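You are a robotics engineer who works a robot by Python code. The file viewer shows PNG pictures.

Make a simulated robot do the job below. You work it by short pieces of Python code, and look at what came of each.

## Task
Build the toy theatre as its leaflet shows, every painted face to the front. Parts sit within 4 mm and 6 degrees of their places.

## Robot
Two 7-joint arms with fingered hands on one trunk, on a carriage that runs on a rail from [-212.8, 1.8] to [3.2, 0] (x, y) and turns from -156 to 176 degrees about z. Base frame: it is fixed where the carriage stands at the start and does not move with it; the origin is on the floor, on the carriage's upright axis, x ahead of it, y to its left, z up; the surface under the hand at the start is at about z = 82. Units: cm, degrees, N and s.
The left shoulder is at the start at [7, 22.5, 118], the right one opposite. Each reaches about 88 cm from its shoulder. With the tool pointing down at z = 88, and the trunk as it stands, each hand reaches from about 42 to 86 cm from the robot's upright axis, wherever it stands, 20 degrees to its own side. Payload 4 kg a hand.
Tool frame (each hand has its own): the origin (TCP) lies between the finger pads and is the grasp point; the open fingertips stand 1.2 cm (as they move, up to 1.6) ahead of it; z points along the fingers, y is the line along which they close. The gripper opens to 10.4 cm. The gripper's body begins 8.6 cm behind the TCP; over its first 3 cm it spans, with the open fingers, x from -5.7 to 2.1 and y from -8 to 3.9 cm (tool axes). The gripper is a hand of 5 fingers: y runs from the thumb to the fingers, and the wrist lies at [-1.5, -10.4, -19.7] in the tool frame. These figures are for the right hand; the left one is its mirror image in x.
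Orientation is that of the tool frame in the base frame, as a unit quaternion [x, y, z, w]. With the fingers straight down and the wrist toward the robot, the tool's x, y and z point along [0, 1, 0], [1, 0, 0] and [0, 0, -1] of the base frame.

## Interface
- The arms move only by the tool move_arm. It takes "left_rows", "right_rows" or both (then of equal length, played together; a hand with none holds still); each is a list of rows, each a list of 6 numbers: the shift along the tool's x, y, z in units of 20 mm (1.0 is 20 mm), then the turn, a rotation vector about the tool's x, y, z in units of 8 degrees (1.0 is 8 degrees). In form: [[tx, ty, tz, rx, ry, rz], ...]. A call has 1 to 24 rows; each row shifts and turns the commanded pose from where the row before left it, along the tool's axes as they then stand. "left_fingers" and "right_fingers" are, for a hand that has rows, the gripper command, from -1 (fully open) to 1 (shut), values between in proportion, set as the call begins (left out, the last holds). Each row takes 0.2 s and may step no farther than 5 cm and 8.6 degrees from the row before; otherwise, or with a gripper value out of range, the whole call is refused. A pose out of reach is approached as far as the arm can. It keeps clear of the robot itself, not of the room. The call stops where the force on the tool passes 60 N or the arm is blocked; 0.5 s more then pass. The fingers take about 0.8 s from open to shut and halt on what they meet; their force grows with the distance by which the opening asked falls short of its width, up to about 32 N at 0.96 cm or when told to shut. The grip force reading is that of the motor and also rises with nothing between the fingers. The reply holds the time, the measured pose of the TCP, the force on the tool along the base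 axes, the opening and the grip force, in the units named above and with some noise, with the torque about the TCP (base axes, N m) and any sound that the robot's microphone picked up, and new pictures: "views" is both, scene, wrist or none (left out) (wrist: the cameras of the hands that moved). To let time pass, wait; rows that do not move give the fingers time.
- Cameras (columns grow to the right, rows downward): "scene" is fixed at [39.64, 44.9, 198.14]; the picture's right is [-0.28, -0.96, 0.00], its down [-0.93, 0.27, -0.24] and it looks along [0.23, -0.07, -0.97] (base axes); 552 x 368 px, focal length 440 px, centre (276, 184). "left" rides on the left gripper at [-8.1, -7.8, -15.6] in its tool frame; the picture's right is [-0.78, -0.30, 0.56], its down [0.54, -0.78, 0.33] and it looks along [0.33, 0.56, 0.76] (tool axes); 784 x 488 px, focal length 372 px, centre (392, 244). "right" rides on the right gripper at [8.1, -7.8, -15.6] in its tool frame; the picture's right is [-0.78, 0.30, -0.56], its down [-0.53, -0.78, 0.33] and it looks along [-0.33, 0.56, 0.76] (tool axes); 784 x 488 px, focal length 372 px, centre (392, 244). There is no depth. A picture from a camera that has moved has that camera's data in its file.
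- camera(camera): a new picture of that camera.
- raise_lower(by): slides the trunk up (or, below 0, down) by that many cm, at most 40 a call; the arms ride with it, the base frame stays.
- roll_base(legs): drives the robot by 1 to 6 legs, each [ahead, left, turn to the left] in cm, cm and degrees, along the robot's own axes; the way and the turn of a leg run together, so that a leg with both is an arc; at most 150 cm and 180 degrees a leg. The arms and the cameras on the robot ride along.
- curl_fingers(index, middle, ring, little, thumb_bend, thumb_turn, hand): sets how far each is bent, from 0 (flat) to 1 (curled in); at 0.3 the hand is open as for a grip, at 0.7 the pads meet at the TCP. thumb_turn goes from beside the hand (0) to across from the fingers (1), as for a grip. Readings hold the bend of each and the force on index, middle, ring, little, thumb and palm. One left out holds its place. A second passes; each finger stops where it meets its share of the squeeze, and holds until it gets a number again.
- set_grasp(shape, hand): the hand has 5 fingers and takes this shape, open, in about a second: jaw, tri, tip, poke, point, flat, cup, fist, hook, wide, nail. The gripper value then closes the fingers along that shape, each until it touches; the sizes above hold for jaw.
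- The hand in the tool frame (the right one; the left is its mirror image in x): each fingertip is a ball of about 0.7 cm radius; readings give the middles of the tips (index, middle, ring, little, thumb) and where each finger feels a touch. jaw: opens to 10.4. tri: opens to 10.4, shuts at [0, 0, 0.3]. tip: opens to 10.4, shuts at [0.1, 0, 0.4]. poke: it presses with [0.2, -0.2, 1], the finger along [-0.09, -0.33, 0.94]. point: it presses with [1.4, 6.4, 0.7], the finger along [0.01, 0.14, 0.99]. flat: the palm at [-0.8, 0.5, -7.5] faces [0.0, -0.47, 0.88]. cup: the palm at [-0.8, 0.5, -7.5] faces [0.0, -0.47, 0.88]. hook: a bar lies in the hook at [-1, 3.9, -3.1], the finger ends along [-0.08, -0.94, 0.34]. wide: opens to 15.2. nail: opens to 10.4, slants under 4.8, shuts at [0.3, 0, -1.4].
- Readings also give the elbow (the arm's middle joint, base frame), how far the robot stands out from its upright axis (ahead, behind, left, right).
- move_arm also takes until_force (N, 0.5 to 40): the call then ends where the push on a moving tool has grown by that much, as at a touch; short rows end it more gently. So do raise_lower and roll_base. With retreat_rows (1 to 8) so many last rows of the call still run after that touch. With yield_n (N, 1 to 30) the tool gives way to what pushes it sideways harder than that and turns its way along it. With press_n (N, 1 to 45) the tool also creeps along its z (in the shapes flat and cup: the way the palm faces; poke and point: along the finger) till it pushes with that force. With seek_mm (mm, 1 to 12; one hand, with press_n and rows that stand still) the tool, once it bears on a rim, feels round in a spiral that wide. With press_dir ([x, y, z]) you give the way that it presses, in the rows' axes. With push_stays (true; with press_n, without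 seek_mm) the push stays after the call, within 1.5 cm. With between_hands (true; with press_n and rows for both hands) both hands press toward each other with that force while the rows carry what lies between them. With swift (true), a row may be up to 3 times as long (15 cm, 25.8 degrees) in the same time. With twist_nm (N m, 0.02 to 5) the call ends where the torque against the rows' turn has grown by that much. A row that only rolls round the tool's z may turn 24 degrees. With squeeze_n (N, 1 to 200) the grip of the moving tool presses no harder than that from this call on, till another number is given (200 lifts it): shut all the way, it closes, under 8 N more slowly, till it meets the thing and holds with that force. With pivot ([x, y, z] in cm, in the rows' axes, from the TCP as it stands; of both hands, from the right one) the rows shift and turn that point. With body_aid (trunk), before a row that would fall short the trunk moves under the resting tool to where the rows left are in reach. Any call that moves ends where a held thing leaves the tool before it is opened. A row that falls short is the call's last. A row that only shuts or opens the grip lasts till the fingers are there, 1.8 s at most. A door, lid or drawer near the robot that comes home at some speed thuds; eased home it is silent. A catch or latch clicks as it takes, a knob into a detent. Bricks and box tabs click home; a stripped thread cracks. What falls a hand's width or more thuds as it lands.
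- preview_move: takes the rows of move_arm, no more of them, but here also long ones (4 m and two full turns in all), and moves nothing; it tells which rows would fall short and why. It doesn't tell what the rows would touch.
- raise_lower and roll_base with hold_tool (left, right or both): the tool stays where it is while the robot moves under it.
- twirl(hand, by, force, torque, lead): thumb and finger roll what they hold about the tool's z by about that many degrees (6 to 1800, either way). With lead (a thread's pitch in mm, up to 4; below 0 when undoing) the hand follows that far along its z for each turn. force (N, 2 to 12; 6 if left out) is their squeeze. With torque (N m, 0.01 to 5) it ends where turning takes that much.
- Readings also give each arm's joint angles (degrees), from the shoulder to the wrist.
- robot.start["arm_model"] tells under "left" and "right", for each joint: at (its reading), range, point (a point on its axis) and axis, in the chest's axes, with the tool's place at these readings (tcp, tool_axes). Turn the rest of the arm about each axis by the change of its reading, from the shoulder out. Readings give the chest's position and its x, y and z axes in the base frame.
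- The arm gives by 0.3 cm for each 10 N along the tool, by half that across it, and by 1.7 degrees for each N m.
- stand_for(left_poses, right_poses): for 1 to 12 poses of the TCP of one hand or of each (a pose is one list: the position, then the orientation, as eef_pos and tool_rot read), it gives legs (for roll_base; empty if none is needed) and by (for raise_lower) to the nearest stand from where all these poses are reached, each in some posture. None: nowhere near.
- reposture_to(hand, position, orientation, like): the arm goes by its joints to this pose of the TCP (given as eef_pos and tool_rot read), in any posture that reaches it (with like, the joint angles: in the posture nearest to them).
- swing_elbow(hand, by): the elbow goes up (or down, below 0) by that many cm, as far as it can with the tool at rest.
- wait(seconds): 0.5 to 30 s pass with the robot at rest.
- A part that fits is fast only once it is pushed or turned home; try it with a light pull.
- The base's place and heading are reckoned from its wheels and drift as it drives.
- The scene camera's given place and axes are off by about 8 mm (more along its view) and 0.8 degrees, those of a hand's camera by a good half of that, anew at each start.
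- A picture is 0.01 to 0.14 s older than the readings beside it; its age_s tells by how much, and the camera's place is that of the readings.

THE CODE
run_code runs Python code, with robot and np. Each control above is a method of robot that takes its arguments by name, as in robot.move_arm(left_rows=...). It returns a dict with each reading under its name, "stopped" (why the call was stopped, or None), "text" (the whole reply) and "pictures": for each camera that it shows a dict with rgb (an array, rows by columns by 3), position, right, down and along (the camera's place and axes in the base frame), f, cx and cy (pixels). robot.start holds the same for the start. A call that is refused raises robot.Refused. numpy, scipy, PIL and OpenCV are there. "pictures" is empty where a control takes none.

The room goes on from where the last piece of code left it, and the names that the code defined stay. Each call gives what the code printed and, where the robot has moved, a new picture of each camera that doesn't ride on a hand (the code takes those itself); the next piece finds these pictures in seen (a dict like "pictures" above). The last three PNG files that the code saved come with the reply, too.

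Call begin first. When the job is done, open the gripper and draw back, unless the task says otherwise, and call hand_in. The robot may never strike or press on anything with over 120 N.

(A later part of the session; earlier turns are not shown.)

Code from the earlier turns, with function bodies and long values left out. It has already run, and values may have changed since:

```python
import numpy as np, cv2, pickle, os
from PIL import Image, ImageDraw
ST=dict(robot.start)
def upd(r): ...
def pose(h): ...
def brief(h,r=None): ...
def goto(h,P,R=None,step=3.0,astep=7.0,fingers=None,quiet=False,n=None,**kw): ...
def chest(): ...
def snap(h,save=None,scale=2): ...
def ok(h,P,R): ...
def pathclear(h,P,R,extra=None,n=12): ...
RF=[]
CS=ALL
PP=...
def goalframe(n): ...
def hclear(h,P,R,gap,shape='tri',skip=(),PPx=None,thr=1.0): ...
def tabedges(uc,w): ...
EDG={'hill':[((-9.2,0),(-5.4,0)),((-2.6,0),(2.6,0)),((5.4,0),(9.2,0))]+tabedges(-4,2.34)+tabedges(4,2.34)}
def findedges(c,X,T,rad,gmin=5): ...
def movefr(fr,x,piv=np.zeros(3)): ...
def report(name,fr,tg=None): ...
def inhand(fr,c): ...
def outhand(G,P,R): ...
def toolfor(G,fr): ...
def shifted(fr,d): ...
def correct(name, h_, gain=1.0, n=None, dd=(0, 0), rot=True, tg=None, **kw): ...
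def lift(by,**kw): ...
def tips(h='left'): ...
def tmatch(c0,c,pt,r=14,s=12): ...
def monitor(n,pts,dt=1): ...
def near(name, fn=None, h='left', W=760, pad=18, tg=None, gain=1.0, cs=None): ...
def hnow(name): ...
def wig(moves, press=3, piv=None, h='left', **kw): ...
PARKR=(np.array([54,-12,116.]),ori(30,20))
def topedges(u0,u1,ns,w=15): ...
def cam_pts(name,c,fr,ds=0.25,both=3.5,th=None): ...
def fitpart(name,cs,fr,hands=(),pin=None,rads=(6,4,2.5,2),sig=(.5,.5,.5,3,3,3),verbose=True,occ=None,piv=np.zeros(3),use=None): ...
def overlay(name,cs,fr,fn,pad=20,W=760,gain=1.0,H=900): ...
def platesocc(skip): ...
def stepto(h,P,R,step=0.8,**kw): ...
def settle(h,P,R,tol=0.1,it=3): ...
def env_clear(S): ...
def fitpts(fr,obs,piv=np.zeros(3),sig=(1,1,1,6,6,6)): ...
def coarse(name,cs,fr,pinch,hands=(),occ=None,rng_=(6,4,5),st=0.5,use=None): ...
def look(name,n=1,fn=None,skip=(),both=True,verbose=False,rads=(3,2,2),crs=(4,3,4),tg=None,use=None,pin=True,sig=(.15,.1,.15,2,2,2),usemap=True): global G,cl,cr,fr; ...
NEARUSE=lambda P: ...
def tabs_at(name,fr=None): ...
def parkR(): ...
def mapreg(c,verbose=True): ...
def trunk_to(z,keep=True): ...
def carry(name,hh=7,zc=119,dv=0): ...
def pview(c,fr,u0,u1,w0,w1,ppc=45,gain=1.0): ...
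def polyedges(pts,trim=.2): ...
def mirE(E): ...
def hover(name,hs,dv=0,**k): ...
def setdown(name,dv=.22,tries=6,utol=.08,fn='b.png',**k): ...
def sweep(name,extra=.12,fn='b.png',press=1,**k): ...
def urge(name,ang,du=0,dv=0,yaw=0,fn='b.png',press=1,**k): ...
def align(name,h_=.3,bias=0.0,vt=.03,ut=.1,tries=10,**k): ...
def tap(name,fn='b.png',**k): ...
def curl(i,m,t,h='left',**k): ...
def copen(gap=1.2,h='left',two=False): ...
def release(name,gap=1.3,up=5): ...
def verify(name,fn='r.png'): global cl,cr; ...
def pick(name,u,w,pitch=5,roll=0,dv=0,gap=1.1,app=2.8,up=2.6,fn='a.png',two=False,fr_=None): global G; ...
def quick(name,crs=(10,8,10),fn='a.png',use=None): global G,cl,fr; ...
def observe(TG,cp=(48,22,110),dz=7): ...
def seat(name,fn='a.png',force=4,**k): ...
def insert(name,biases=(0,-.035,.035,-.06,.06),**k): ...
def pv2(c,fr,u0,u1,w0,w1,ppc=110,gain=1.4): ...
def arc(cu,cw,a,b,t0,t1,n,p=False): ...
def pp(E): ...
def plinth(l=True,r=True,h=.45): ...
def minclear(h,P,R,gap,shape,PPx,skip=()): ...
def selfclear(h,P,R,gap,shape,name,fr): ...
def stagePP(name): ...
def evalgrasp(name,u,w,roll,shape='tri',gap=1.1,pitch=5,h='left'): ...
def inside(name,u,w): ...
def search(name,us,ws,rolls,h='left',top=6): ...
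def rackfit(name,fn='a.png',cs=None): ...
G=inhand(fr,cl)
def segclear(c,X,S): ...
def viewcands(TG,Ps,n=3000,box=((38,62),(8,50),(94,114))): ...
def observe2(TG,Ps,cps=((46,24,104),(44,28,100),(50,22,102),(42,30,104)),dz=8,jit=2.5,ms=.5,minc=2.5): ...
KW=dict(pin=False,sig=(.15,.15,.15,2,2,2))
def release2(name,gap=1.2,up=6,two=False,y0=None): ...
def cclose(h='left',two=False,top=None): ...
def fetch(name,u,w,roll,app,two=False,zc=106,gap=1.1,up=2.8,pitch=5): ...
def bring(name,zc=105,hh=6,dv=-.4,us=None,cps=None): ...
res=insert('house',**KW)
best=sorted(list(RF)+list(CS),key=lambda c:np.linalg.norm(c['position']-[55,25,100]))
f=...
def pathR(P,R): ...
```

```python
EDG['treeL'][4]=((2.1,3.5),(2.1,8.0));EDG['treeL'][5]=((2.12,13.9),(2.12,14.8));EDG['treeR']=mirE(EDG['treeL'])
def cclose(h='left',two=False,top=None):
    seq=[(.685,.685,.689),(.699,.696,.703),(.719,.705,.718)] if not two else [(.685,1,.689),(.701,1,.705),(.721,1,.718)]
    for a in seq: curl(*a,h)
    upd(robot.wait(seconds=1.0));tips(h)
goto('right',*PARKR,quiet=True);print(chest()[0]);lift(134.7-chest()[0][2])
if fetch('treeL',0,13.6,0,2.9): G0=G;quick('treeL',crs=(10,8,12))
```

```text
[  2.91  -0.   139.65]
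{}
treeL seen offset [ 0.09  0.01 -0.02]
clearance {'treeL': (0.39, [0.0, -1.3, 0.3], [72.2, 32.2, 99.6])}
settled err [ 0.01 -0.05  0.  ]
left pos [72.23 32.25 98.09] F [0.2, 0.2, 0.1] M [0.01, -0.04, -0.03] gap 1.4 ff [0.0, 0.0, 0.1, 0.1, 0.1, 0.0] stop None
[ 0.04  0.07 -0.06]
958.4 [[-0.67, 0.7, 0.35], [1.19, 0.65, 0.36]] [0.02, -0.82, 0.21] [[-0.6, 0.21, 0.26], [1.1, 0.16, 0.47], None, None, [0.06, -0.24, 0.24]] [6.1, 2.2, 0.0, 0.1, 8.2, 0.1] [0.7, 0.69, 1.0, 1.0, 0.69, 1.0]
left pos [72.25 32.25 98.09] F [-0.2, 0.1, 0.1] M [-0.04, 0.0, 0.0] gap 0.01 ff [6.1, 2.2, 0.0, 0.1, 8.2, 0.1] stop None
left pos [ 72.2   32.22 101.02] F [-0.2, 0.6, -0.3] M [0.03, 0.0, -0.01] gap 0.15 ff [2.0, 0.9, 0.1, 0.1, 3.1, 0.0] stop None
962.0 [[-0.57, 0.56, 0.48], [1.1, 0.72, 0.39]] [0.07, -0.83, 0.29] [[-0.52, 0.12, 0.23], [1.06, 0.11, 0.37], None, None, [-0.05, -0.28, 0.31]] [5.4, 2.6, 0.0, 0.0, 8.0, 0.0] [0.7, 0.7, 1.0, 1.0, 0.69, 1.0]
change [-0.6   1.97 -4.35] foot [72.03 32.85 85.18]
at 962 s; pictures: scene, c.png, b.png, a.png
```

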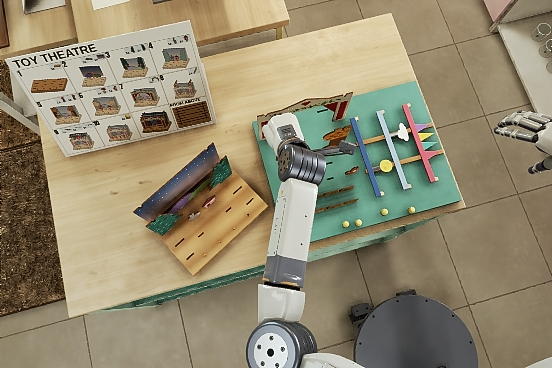

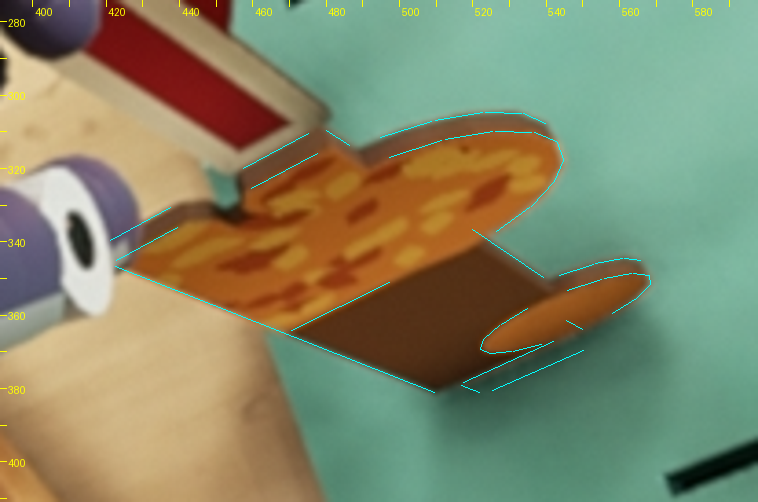

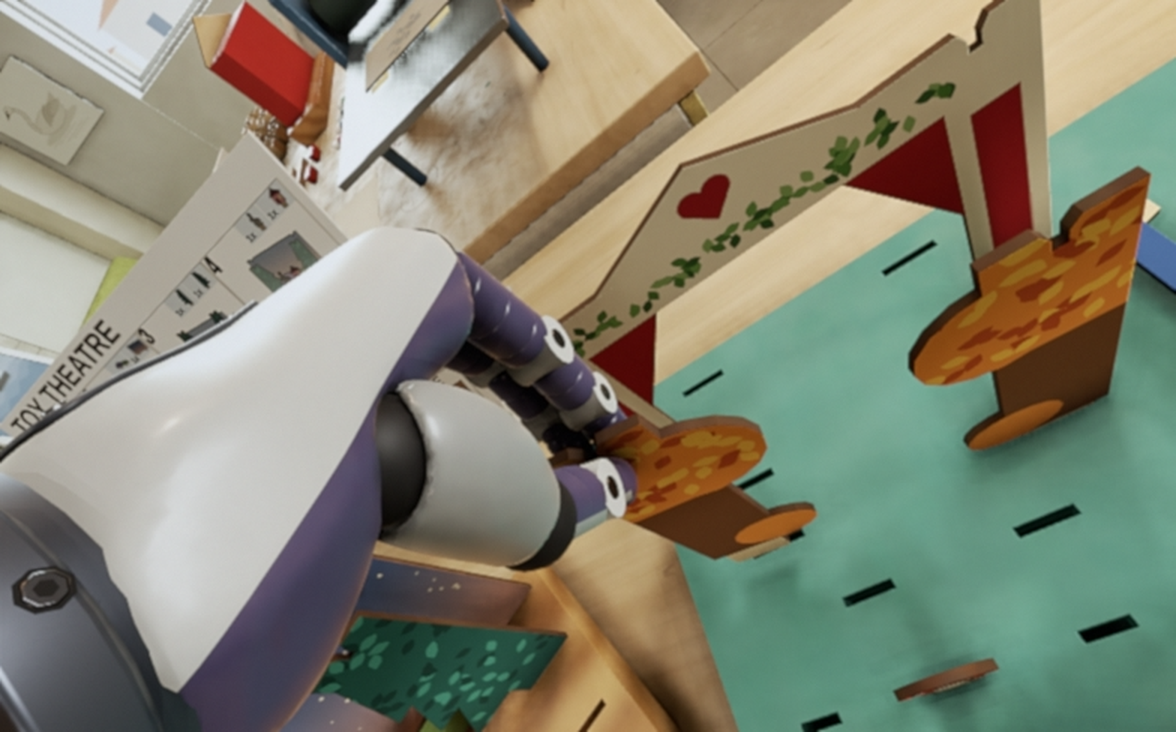

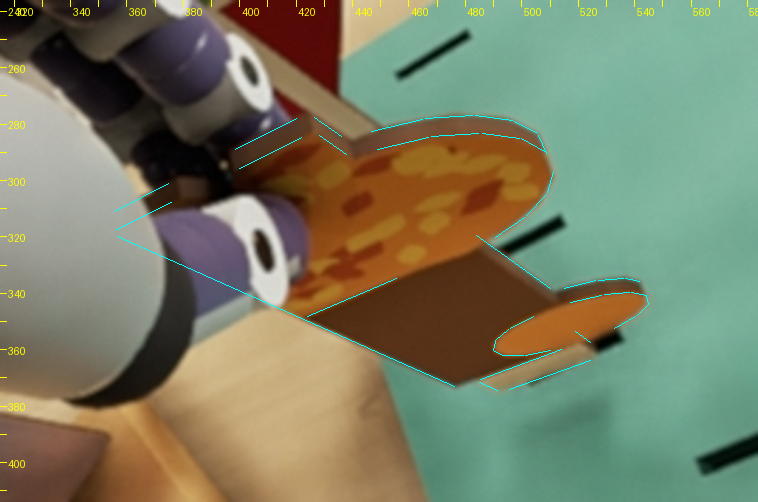

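```python
if bring('treeL',zc=118,hh=7,cps=((43,22,109),(46,22,108),(42,28,106))):
    hover('treeL',[6.5,3.5],dv=-.2,crs=(2,2,3),**KW);hover('treeL',[1.4],dv=0,crs=(2,2,3),fn='a.png',**KW)
    print(hclear('left',*toolfor(G,goalframe('treeL')),.6,skip=['treeL'],thr=2));brief('left');snap('right','b.png',1.5);
```

```text
goal clearance {'firL': (1.14, [1.0, 2.9, -1.7], [58.5, 64.2, 98.3])}
left pos [ 72.31  32.13 117.84] F [0.2, 0.8, 0.4] M [0.0, 0.0, -0.02] gap 0.0 ff [5.5, 2.6, 0.0, 0.0, 8.1, 0.0] stop None
left at [ 58.28  64.07 107.2 ] err [0.11 0.01 0.08] aerr 0.2 F [0.3, 0.2, 1.1] gap 0.0 stop None
views 201 41
views 201 45
views 170 9
95
right at [ 60.09  34.59 103.28] err [ 0.46  0.08 -0.02] aerr 0.5 F [-0.9, -0.6, 0.0] gap 10.19 stop None
observer [ 44.19  22.77 107.23] [ 20.12 -34.21  22.83] 11.242452470877645
treeL tab tip du,dv,h [-0.04 -0.28  7.17] tilt(u) roll(v) yaw [-0.09  0.37  0.19]
treeL tab tip du,dv,h [ 0.06 -0.09  6.6 ] tilt(u) roll(v) yaw [0.21 0.03 0.3 ]
treeL tab tip du,dv,h [ 0.18 -0.24  3.46] tilt(u) roll(v) yaw [-0.1  -0.28  0.31]
treeL tab tip du,dv,h [-0.22 -0.06  1.43] tilt(u) roll(v) yaw [-0.08  0.45 -0.15]
{'firL': (1.06, [1.0, 2.9, -1.7])}
left pos [ 58.45  64.34 101.54] F [0.8, 0.6, 0.0] M [-0.01, 0.02, 0.03] gap 0.0 ff [5.5, 2.6, 0.0, 0.0, 8.1, 0.0] stop None
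at 986 s; pictures: scene, a.png, b.png
```

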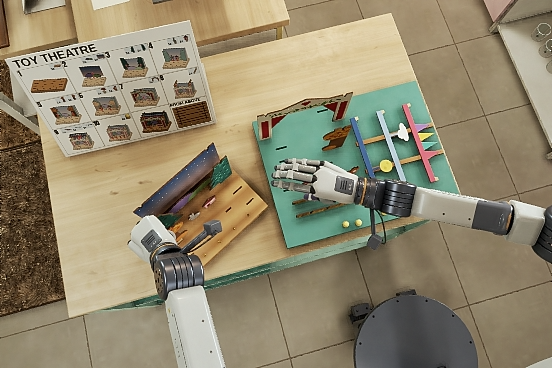

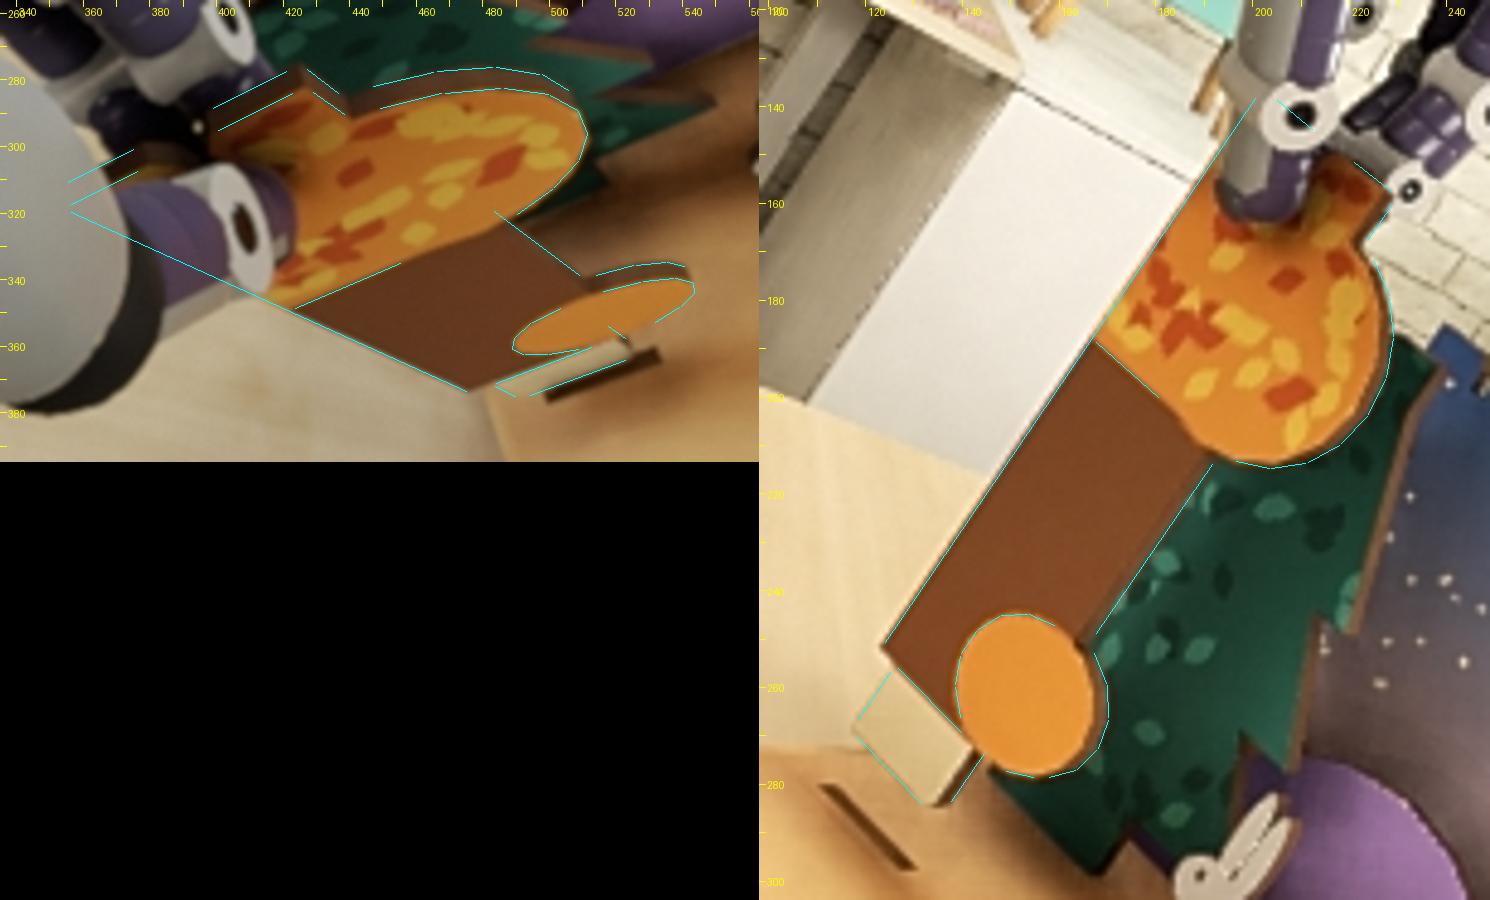

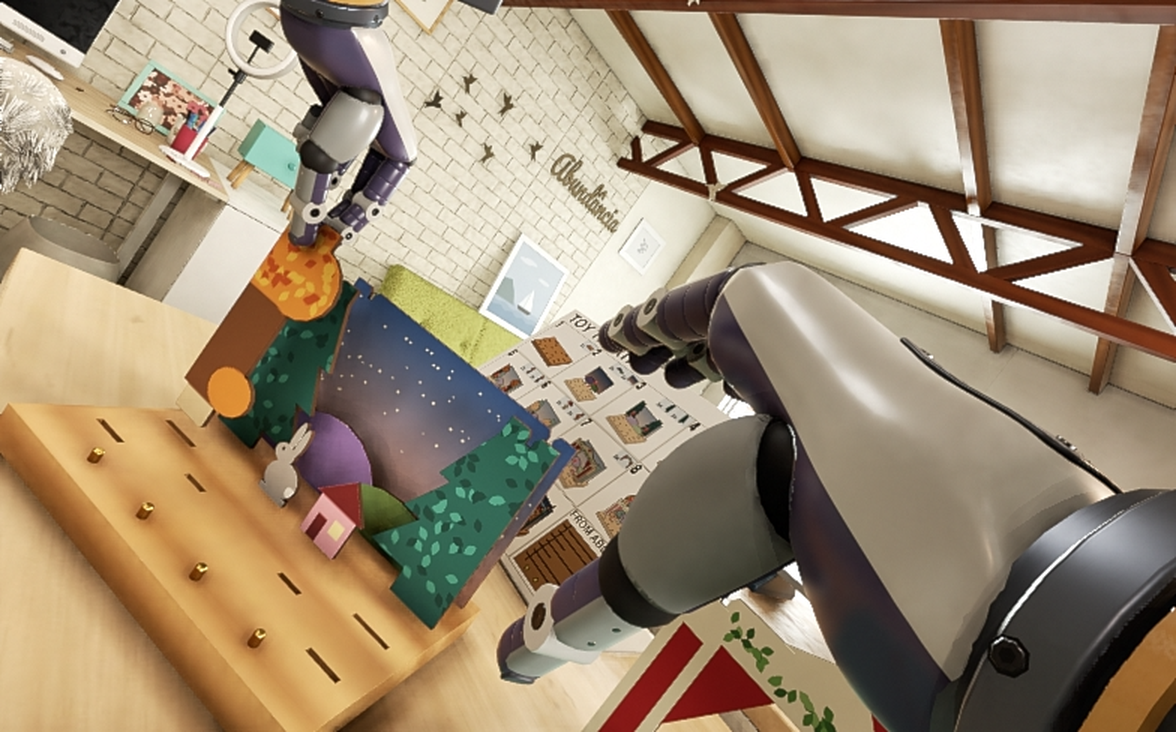

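```python
res=insert('treeL',**KW);print(res);brief('left');tips()
if res: release2('treeL',up=5);verify('treeL')
```

```text
final clearance {'firL': (0.97, [1.0, 3.0, -1.7])}
treeL tab tip du,dv,h [-0.1  -0.02  0.46] tilt(u) roll(v) yaw [-0.06  0.44 -0.08]
tap False [-0.1, 1.5, -0.2]
treeL tab tip du,dv,h [-0.06 -0.04 -0.5 ] tilt(u) roll(v) yaw [-0.12  0.23 -0.09]
treeL tab tip du,dv,h [-0.06 -0.04 -0.5 ] tilt(u) roll(v) yaw [-0.12  0.23 -0.09]
moved [ 0.1  -0.09 -1.29] F [-0.08  0.11  0.27] M [-0.    0.01  0.03] None
moved [-0.01 -0.07 -0.17] F [-0.17 -0.15  3.13] M [-0.05 -0.01  0.01] None
treeL tab tip du,dv,h [-0.    0.   -1.77] tilt(u) roll(v) yaw [-0.06 -0.07  0.12]
True
left pos [58.57 64.21 97.98] F [0.1, -1.0, 2.3] M [-0.04, 0.03, -0.02] gap 0.0 ff [2.9, 1.3, 0.1, 0.0, 4.1, 0.0] stop None
993.3 [[-0.56, 0.57, 0.27], [1.18, 0.86, 0.41]] [0.07, -0.83, 0.29] [[-0.61, 0.21, 0.36], [1.17, 0.32, 0.38], None, None, [0.0, -0.12, 0.47]] [2.9, 1.3, 0.1, 0.0, 4.1, 0.0] [0.71, 0.69, 1.0, 1.0, 0.7, 1.0]
y0 -0.057499999999999996 0.6582692307692307 0.6494230769230769
left pos [58.62 64.25 98.  ] F [-0.5, 0.5, 0.3] M [0.01, 0.0, 0.01] gap 1.54 ff [0.0, 0.1, 0.0, 0.0, 0.0, 0.0] stop None
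995.2 [[-0.61, 1.39, 0.44], [1.11, 1.31, 0.45]] [0.08, -1.58, 0.36] [[-0.61, 0.21, 0.36], [1.17, 0.32, 0.38], None, None, [0.0, -0.12, 0.47]] [0.0, 0.1, 0.0, 0.0, 0.0, 0.0] [0.64, 0.65, 1.0, 1.0, 0.66, 1.0]
left pos [ 58.56  64.19 102.99] F [0.1, 0.3, 0.1] M [-0.04, 0.02, -0.02] gap 1.54 ff [0.0, 0.0, 0.0, 0.0, 0.1, 0.0] stop None
treeL tab tip du,dv,h [-0.01 -0.04 -1.74] tilt(u) roll(v) yaw [-0.03 -0.07  0.94]
at 999 s; pictures: scene, b.png, a.png, r.png
```

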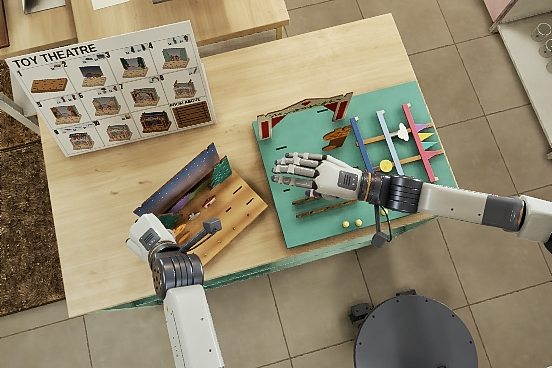

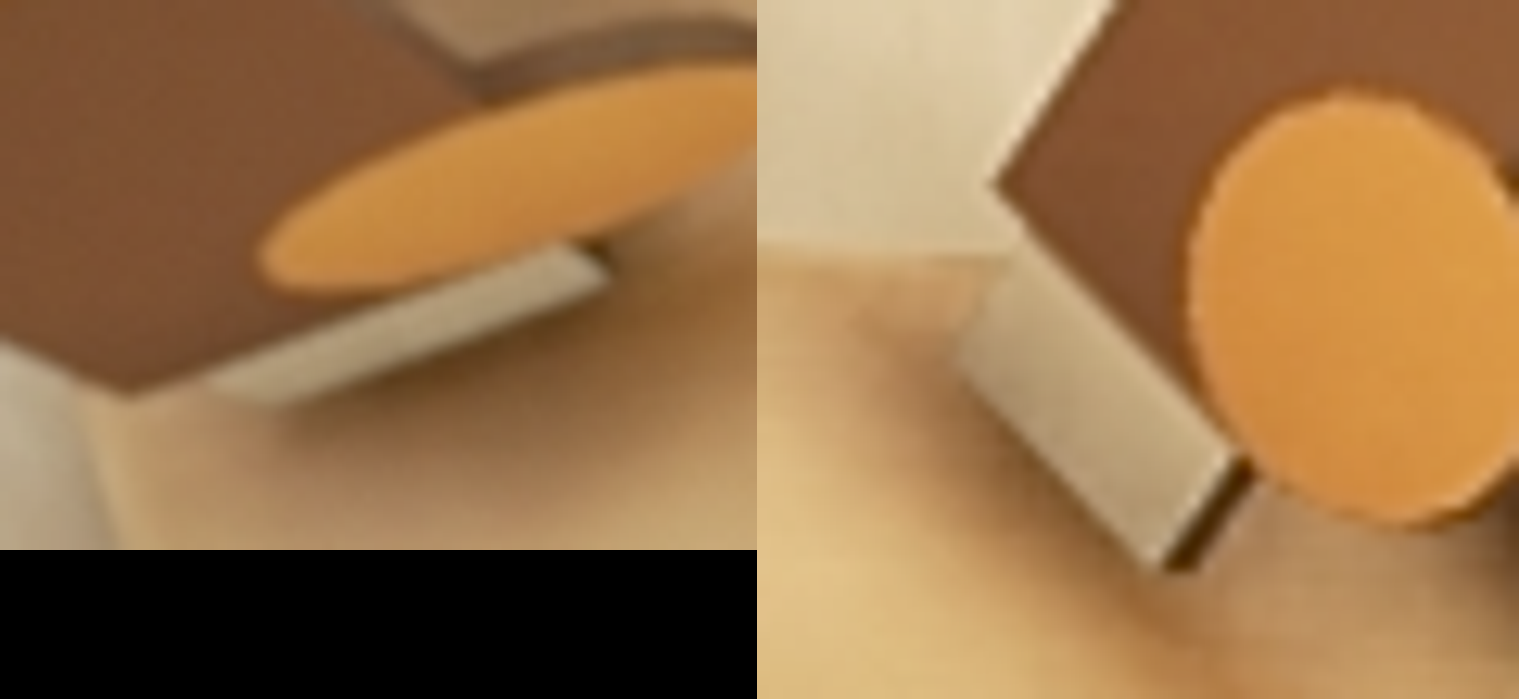

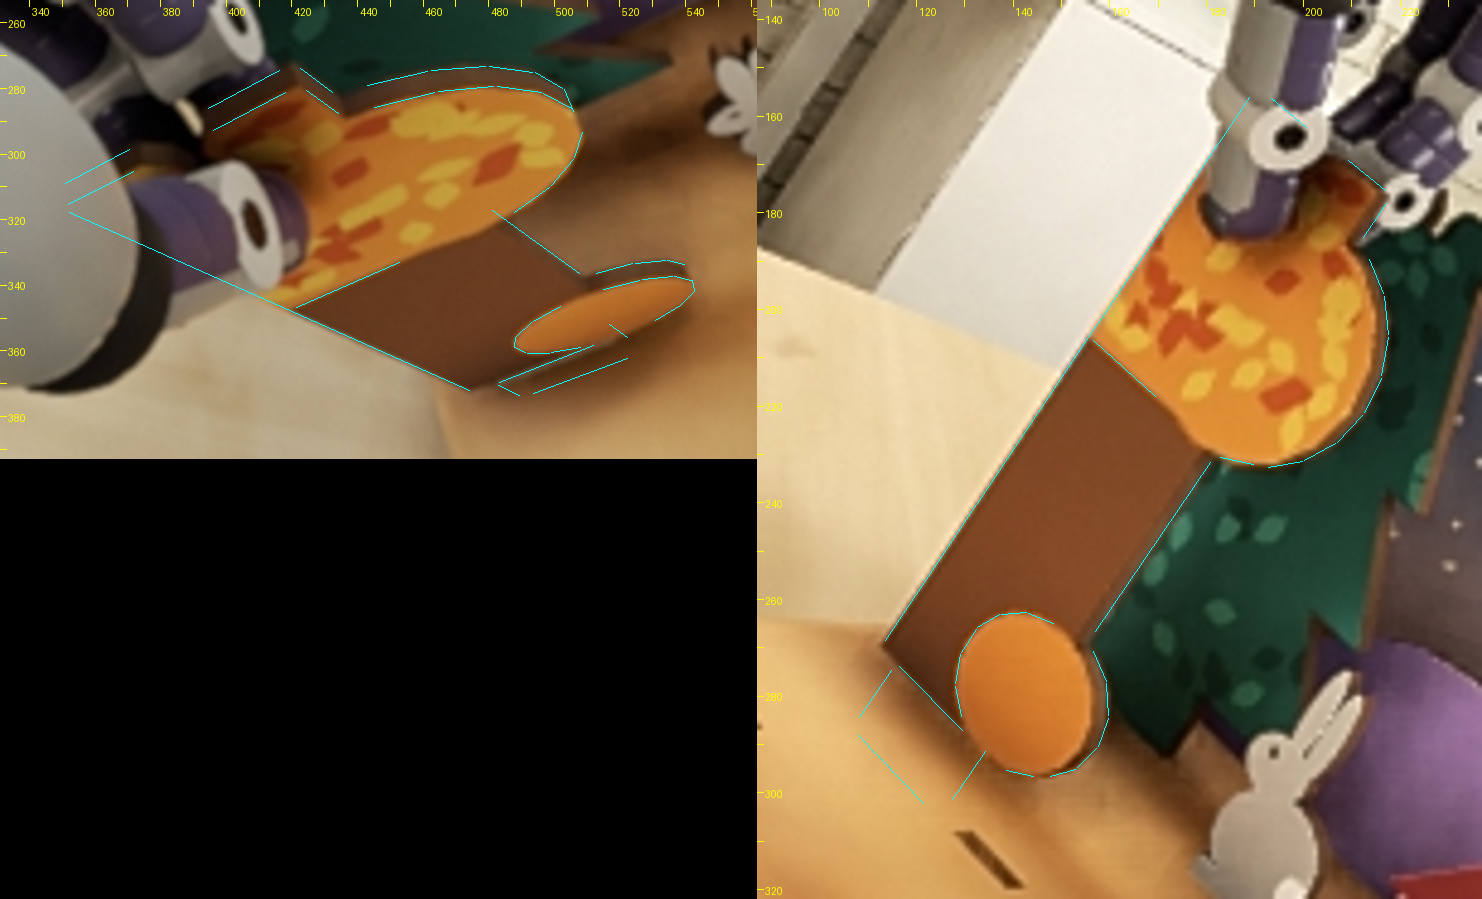

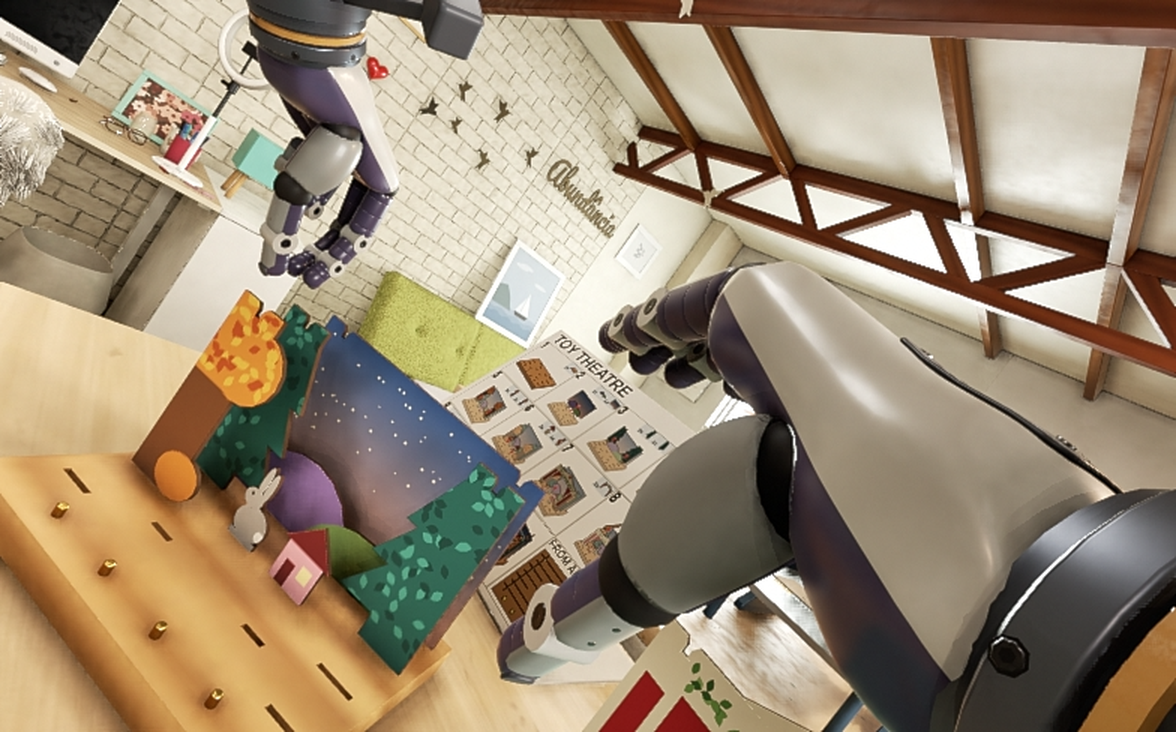

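```python
parkR();lift(134.7-chest()[0][2]) if pose('left')[0][2]+134.7-chest()[0][2]>101.5 else None;print(chest()[0],pose('left')[0])
if fetch('treeR',0,13.6,0,2.9,zc=108): G0=G;quick('treeR',crs=(10,8,12))
```

```text
[  3.05  -0.04 138.43] [ 58.54  64.21 102.99]
{}
treeR seen offset [-0.05  0.01 -0.01]
clearance {'treeR': (0.39, [0.0, -1.3, 0.3], [72.1, 18.2, 99.6])}
settled err [0.05 0.02 0.03]
left pos [72.16 18.29 98.28] F [-0.8, -0.2, 0.2] M [-0.01, 0.03, 0.0] gap 1.43 ff [0.0, 0.1, 0.0, 0.0, 0.1, 0.0] stop None
[0.05 0.08 0.13]
1022.1 [[-0.66, 0.57, 0.32], [0.97, 0.8, 0.4]] [-0.02, -0.69, 0.19] [[-0.68, 0.19, 0.19], [1.11, 0.28, 0.38], None, None, [0.02, -0.25, 0.21]] [8.2, 1.1, 0.1, 0.0, 9.5, 0.0] [0.71, 0.69, 1.0, 1.0, 0.68, 1.0]
left pos [72.17 18.3  98.26] F [0.6, -0.5, 0.2] M [-0.03, -0.01, 0.02] gap 0.02 ff [8.2, 1.1, 0.1, 0.0, 9.5, 0.0] stop None
left pos [ 72.13  18.23 101.05] F [0.1, 0.3, -0.2] M [0.0, 0.01, -0.01] gap 0.01 ff [7.2, 2.5, 0.0, 0.0, 9.7, 0.0] stop None
1025.5 [[-0.76, 0.53, 0.3], [0.99, 0.9, 0.47]] [0.08, -0.68, 0.11] [[-0.6, 0.12, 0.19], [1.0, 0.41, 0.43], None, None, [0.0, -0.13, 0.14]] [7.2, 2.5, 0.0, 0.0, 9.9, 0.0] [0.71, 0.68, 1.0, 1.0, 0.68, 1.0]
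change [ -2.78   1.   -10.2 ] foot [71.46 18.47 85.35]
at 1025 s; pictures: scene, c.png, b.png, a.png
```

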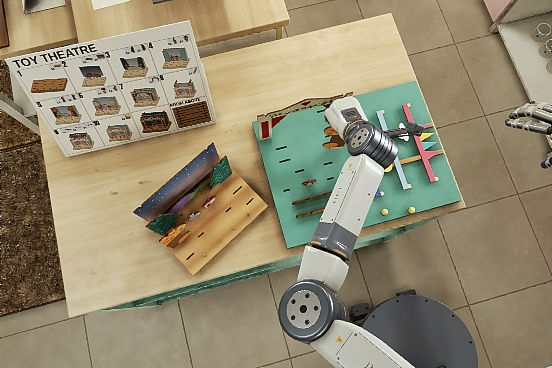

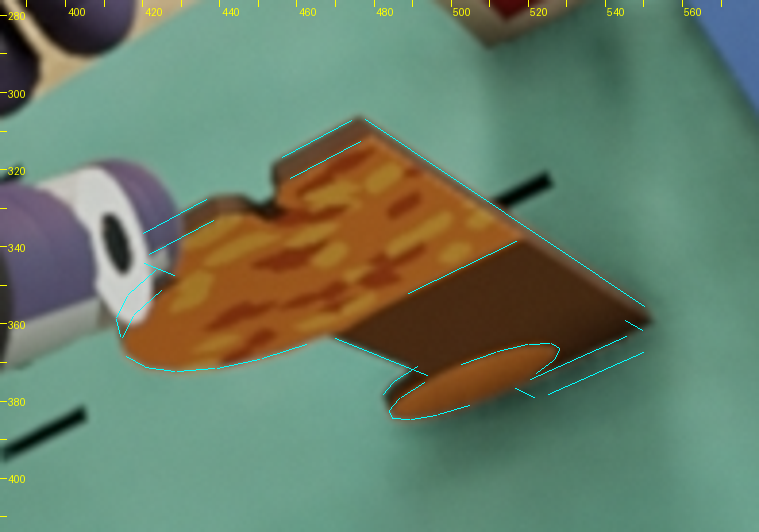

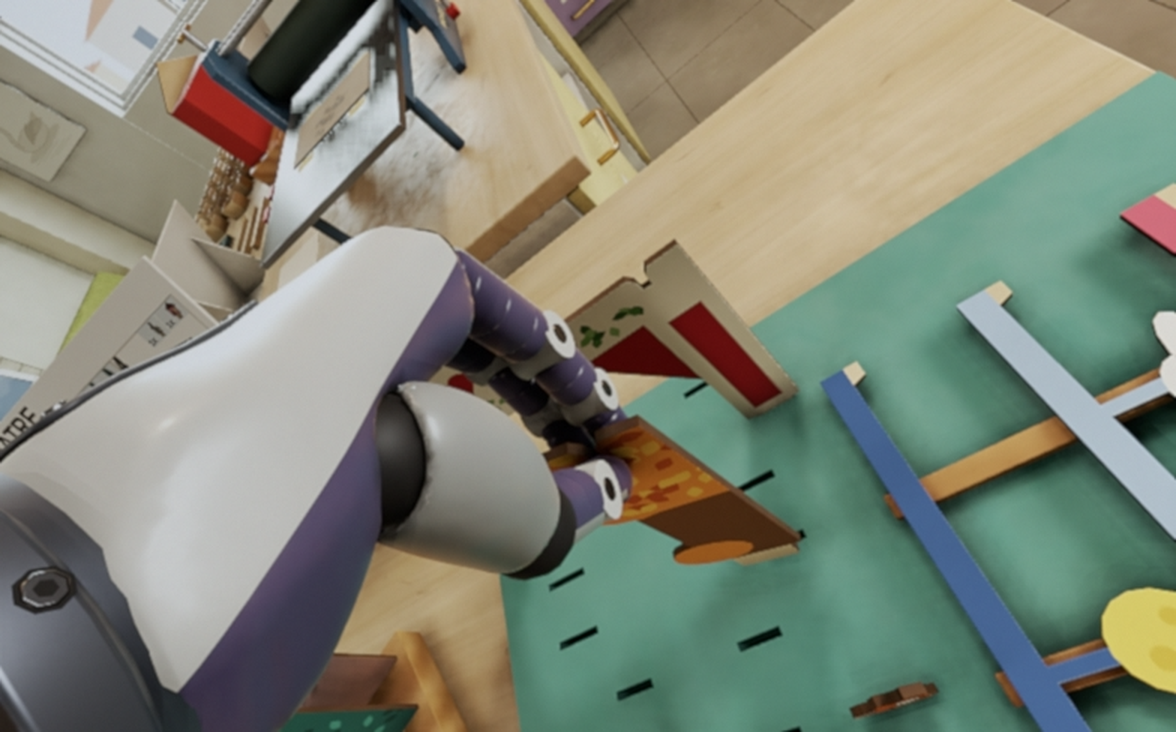

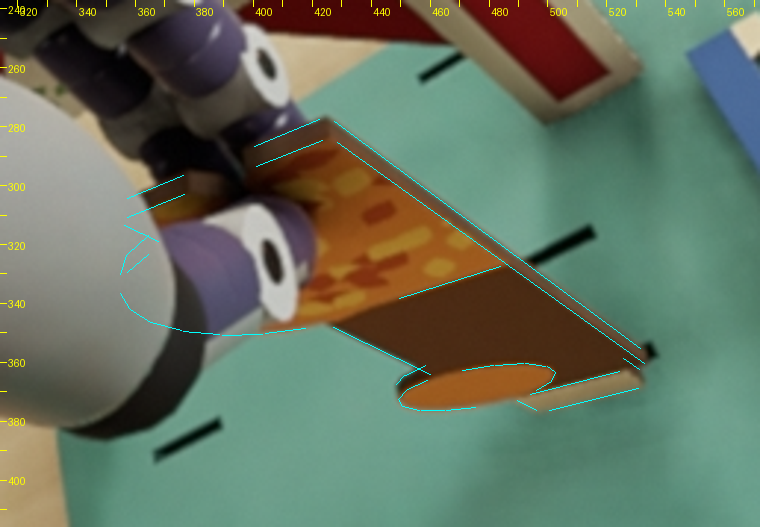

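```python
if bring('treeR',zc=118,hh=7,cps=((43,22,109),(46,20,106),(42,26,104))):
    hover('treeR',[6.5,3.5],dv=-.2,crs=(2,2,3),**KW);hover('treeR',[1.4],dv=0,crs=(2,2,3),fn='a.png',**KW)
    print(hclear('left',*toolfor(G,goalframe('treeR')),.6,skip=['treeR'],thr=2));brief('left');snap('right','b.png',1.5);
```

```text
goal clearance {'firR': (1.43, [1.0, 2.9, -1.7], [67.7, 46.6, 98.3])}
left pos [ 72.04  18.48 118.  ] F [-0.7, -0.4, -0.2] M [-0.02, 0.0, -0.01] gap 0.01 ff [7.2, 2.7, 0.0, 0.0, 9.7, 0.0] stop None
left at [ 67.32  46.28 107.13] err [-0.01 -0.12  0.06] aerr 0.2 F [0.1, -0.5, -0.1] gap 0.01 stop None
views 73 22
views 12 4
views 8 3
29
right at [54.79 32.99 98.37] err [ 0.09 -0.11  0.03] aerr 0.3 F [0.6, -1.1, 0.0] gap 10.19 stop None
observer [ 43.98  21.68 110.44] [ 20.94 -34.89  26.06] 9.892885426969091
treeR tab tip du,dv,h [ 0.02 -0.59  7.06] tilt(u) roll(v) yaw [-0.1   0.21 -0.26]
treeR tab tip du,dv,h [-0.04 -0.02  6.45] tilt(u) roll(v) yaw [ 0.18 -0.11  0.24]
treeR tab tip du,dv,h [-0.02 -0.21  3.54] tilt(u) roll(v) yaw [-0.15  0.21  0.26]
treeR tab tip du,dv,h [0.06 0.04 1.43] tilt(u) roll(v) yaw [ 0.08 -0.22 -0.23]
{'firR': (1.35, [1.0, 2.9, -1.7])}
left pos [ 67.59  46.62 101.47] F [1.3, 0.3, -0.1] M [-0.01, -0.03, 0.0] gap 0.01 ff [7.0, 2.6, 0.0, 0.0, 9.7, 0.0] stop None
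at 1048 s; pictures: scene, a.png, b.png
```

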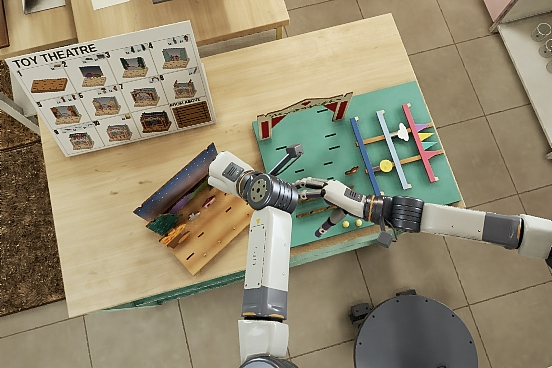

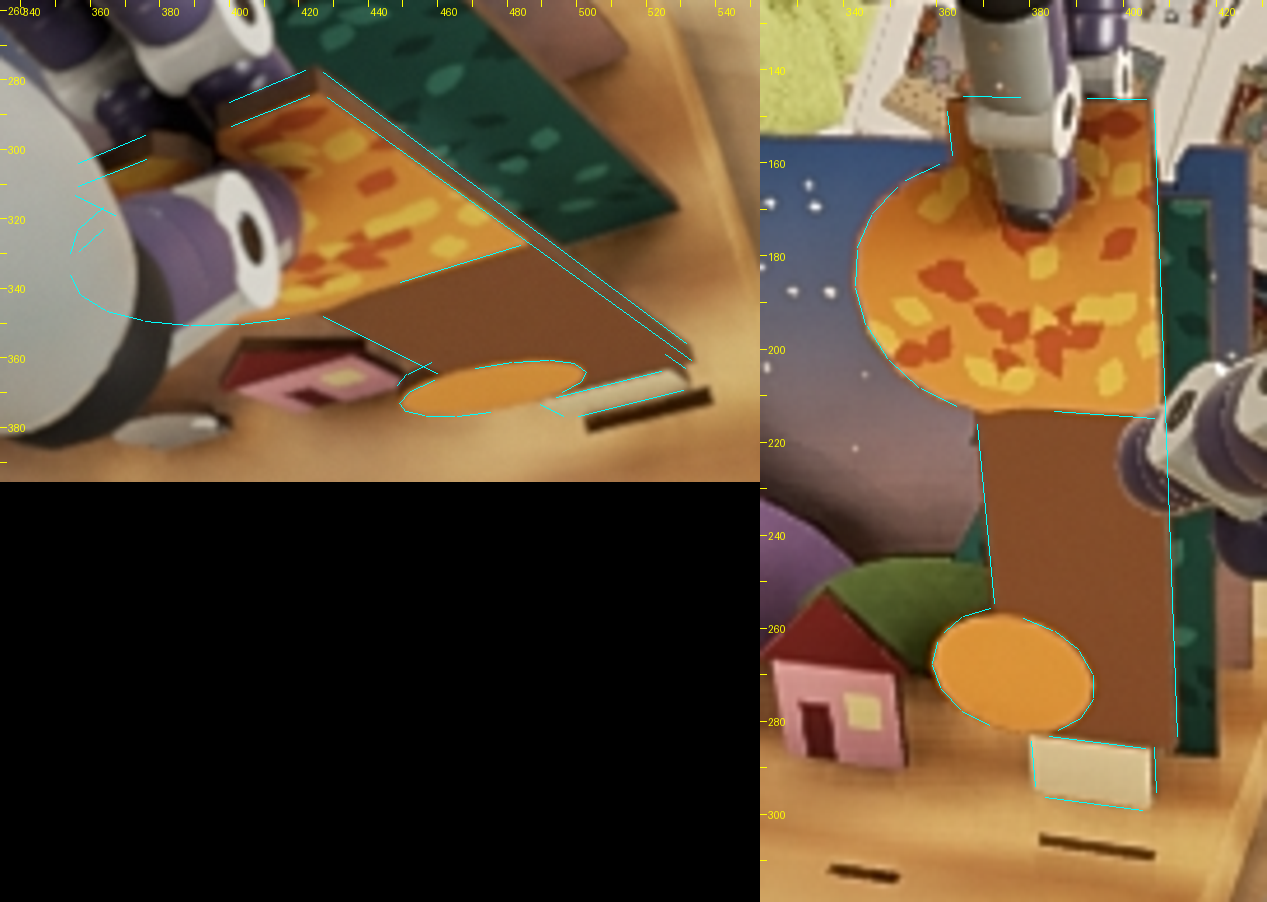

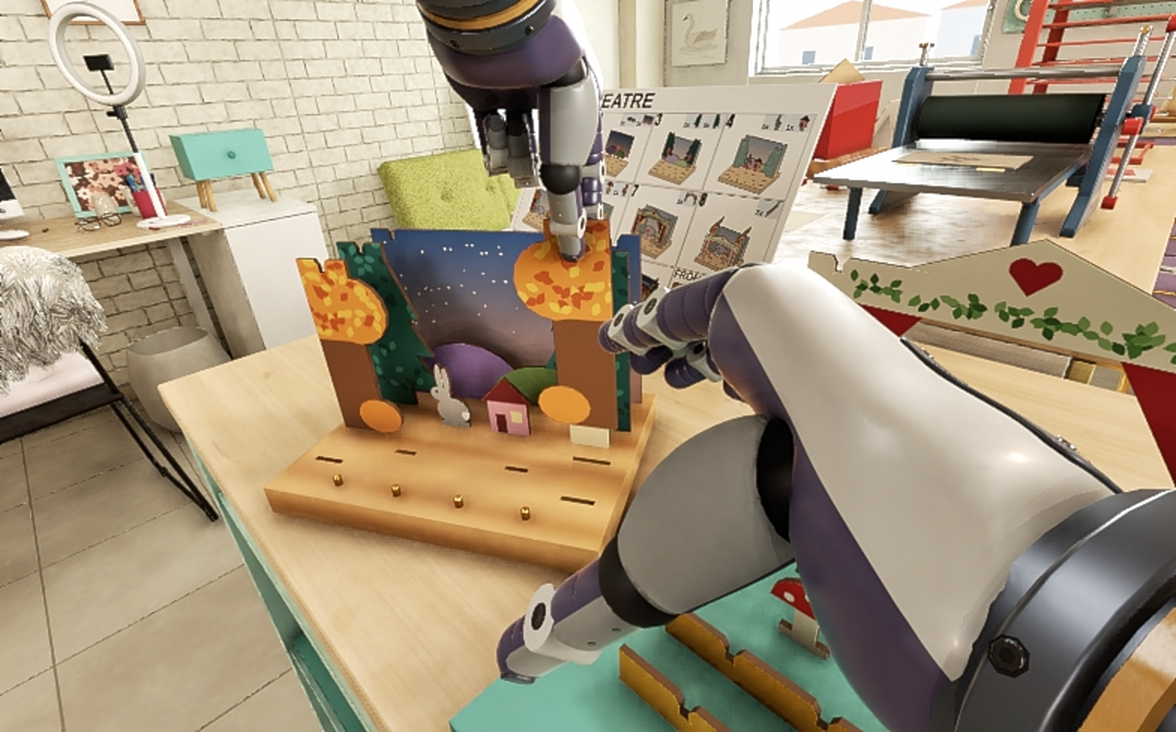

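```python
res=insert('treeR',**KW);print(res);brief('left');tips()
if res: release2('treeR',up=5);verify('treeR')
```

```text
final clearance {}
treeR tab tip du,dv,h [-0.05 -0.02  0.51] tilt(u) roll(v) yaw [ 0.1  -0.22 -0.23]
treeR tab tip du,dv,h [0.05 0.01 0.31] tilt(u) roll(v) yaw [ 0.1  -0.2  -0.24]
tap False [-0.1, 0.2, -0.3]
treeR tab tip du,dv,h [ 0.03  0.   -0.49] tilt(u) roll(v) yaw [ 0.01 -0.09 -0.31]
treeR tab tip du,dv,h [ 0.03  0.   -0.49] tilt(u) roll(v) yaw [ 0.01 -0.09 -0.31]
moved [ 0.13 -0.05 -1.4 ] F [-0.12  0.2   0.1 ] M [-0.01 -0.02 -0.03] None
moved [ 0.04 -0.02 -0.02] F [0.34 0.02 3.05] M [0.03 0.01 0.01] None
treeR tab tip du,dv,h [-0.    0.02 -1.8 ] tilt(u) roll(v) yaw [ 0.31  0.2  -0.15]
True
left pos [67.68 46.45 98.22] F [-0.1, 0.2, 4.5] M [0.02, 0.01, 0.01] gap 0.01 ff [7.8, 2.9, 0.0, 0.1, 10.5, 0.0] stop None
1057.2 [[-0.76, 0.53, 0.3], [1.05, 0.87, 0.5]] [0.08, -0.68, 0.11] [[-0.66, 0.15, 0.15], [1.11, 0.34, 0.42], None, None, [0.0, -0.2, 0.15]] [7.8, 2.9, 0.0, 0.1, 10.5, 0.0] [0.71, 0.68, 1.0, 1.0, 0.68, 1.0]
y0 0.009999999999999953 0.653076923076923 0.6546153846153846
left pos [67.71 46.57 97.95] F [-0.8, 0.7, 0.7] M [0.02, 0.01, -0.02] gap 1.38 ff [0.1, 0.0, 0.1, 0.1, 0.1, 0.0] stop None
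1059.2 [[-0.6, 1.32, 0.43], [1.04, 1.28, 0.44]] [0.15, -1.41, 0.24] [[-0.66, 0.15, 0.15], [1.11, 0.34, 0.42], None, None, [0.0, -0.2, 0.15]] [0.1, 0.0, 0.1, 0.1, 0.1, 0.0] [0.64, 0.65, 1.0, 1.0, 0.65, 1.0]
left pos [ 67.62  46.49 102.86] F [-0.5, -0.6, -1.0] M [-0.02, -0.04, 0.0] gap 1.39 ff [0.0, 0.0, 0.0, 0.0, 0.0, 0.0] stop None
treeR tab tip du,dv,h [-0.03  0.02 -1.84] tilt(u) roll(v) yaw [-0.02  0.09  0.78]
at 1063 s; pictures: scene, b.png, a.png, r.png
```

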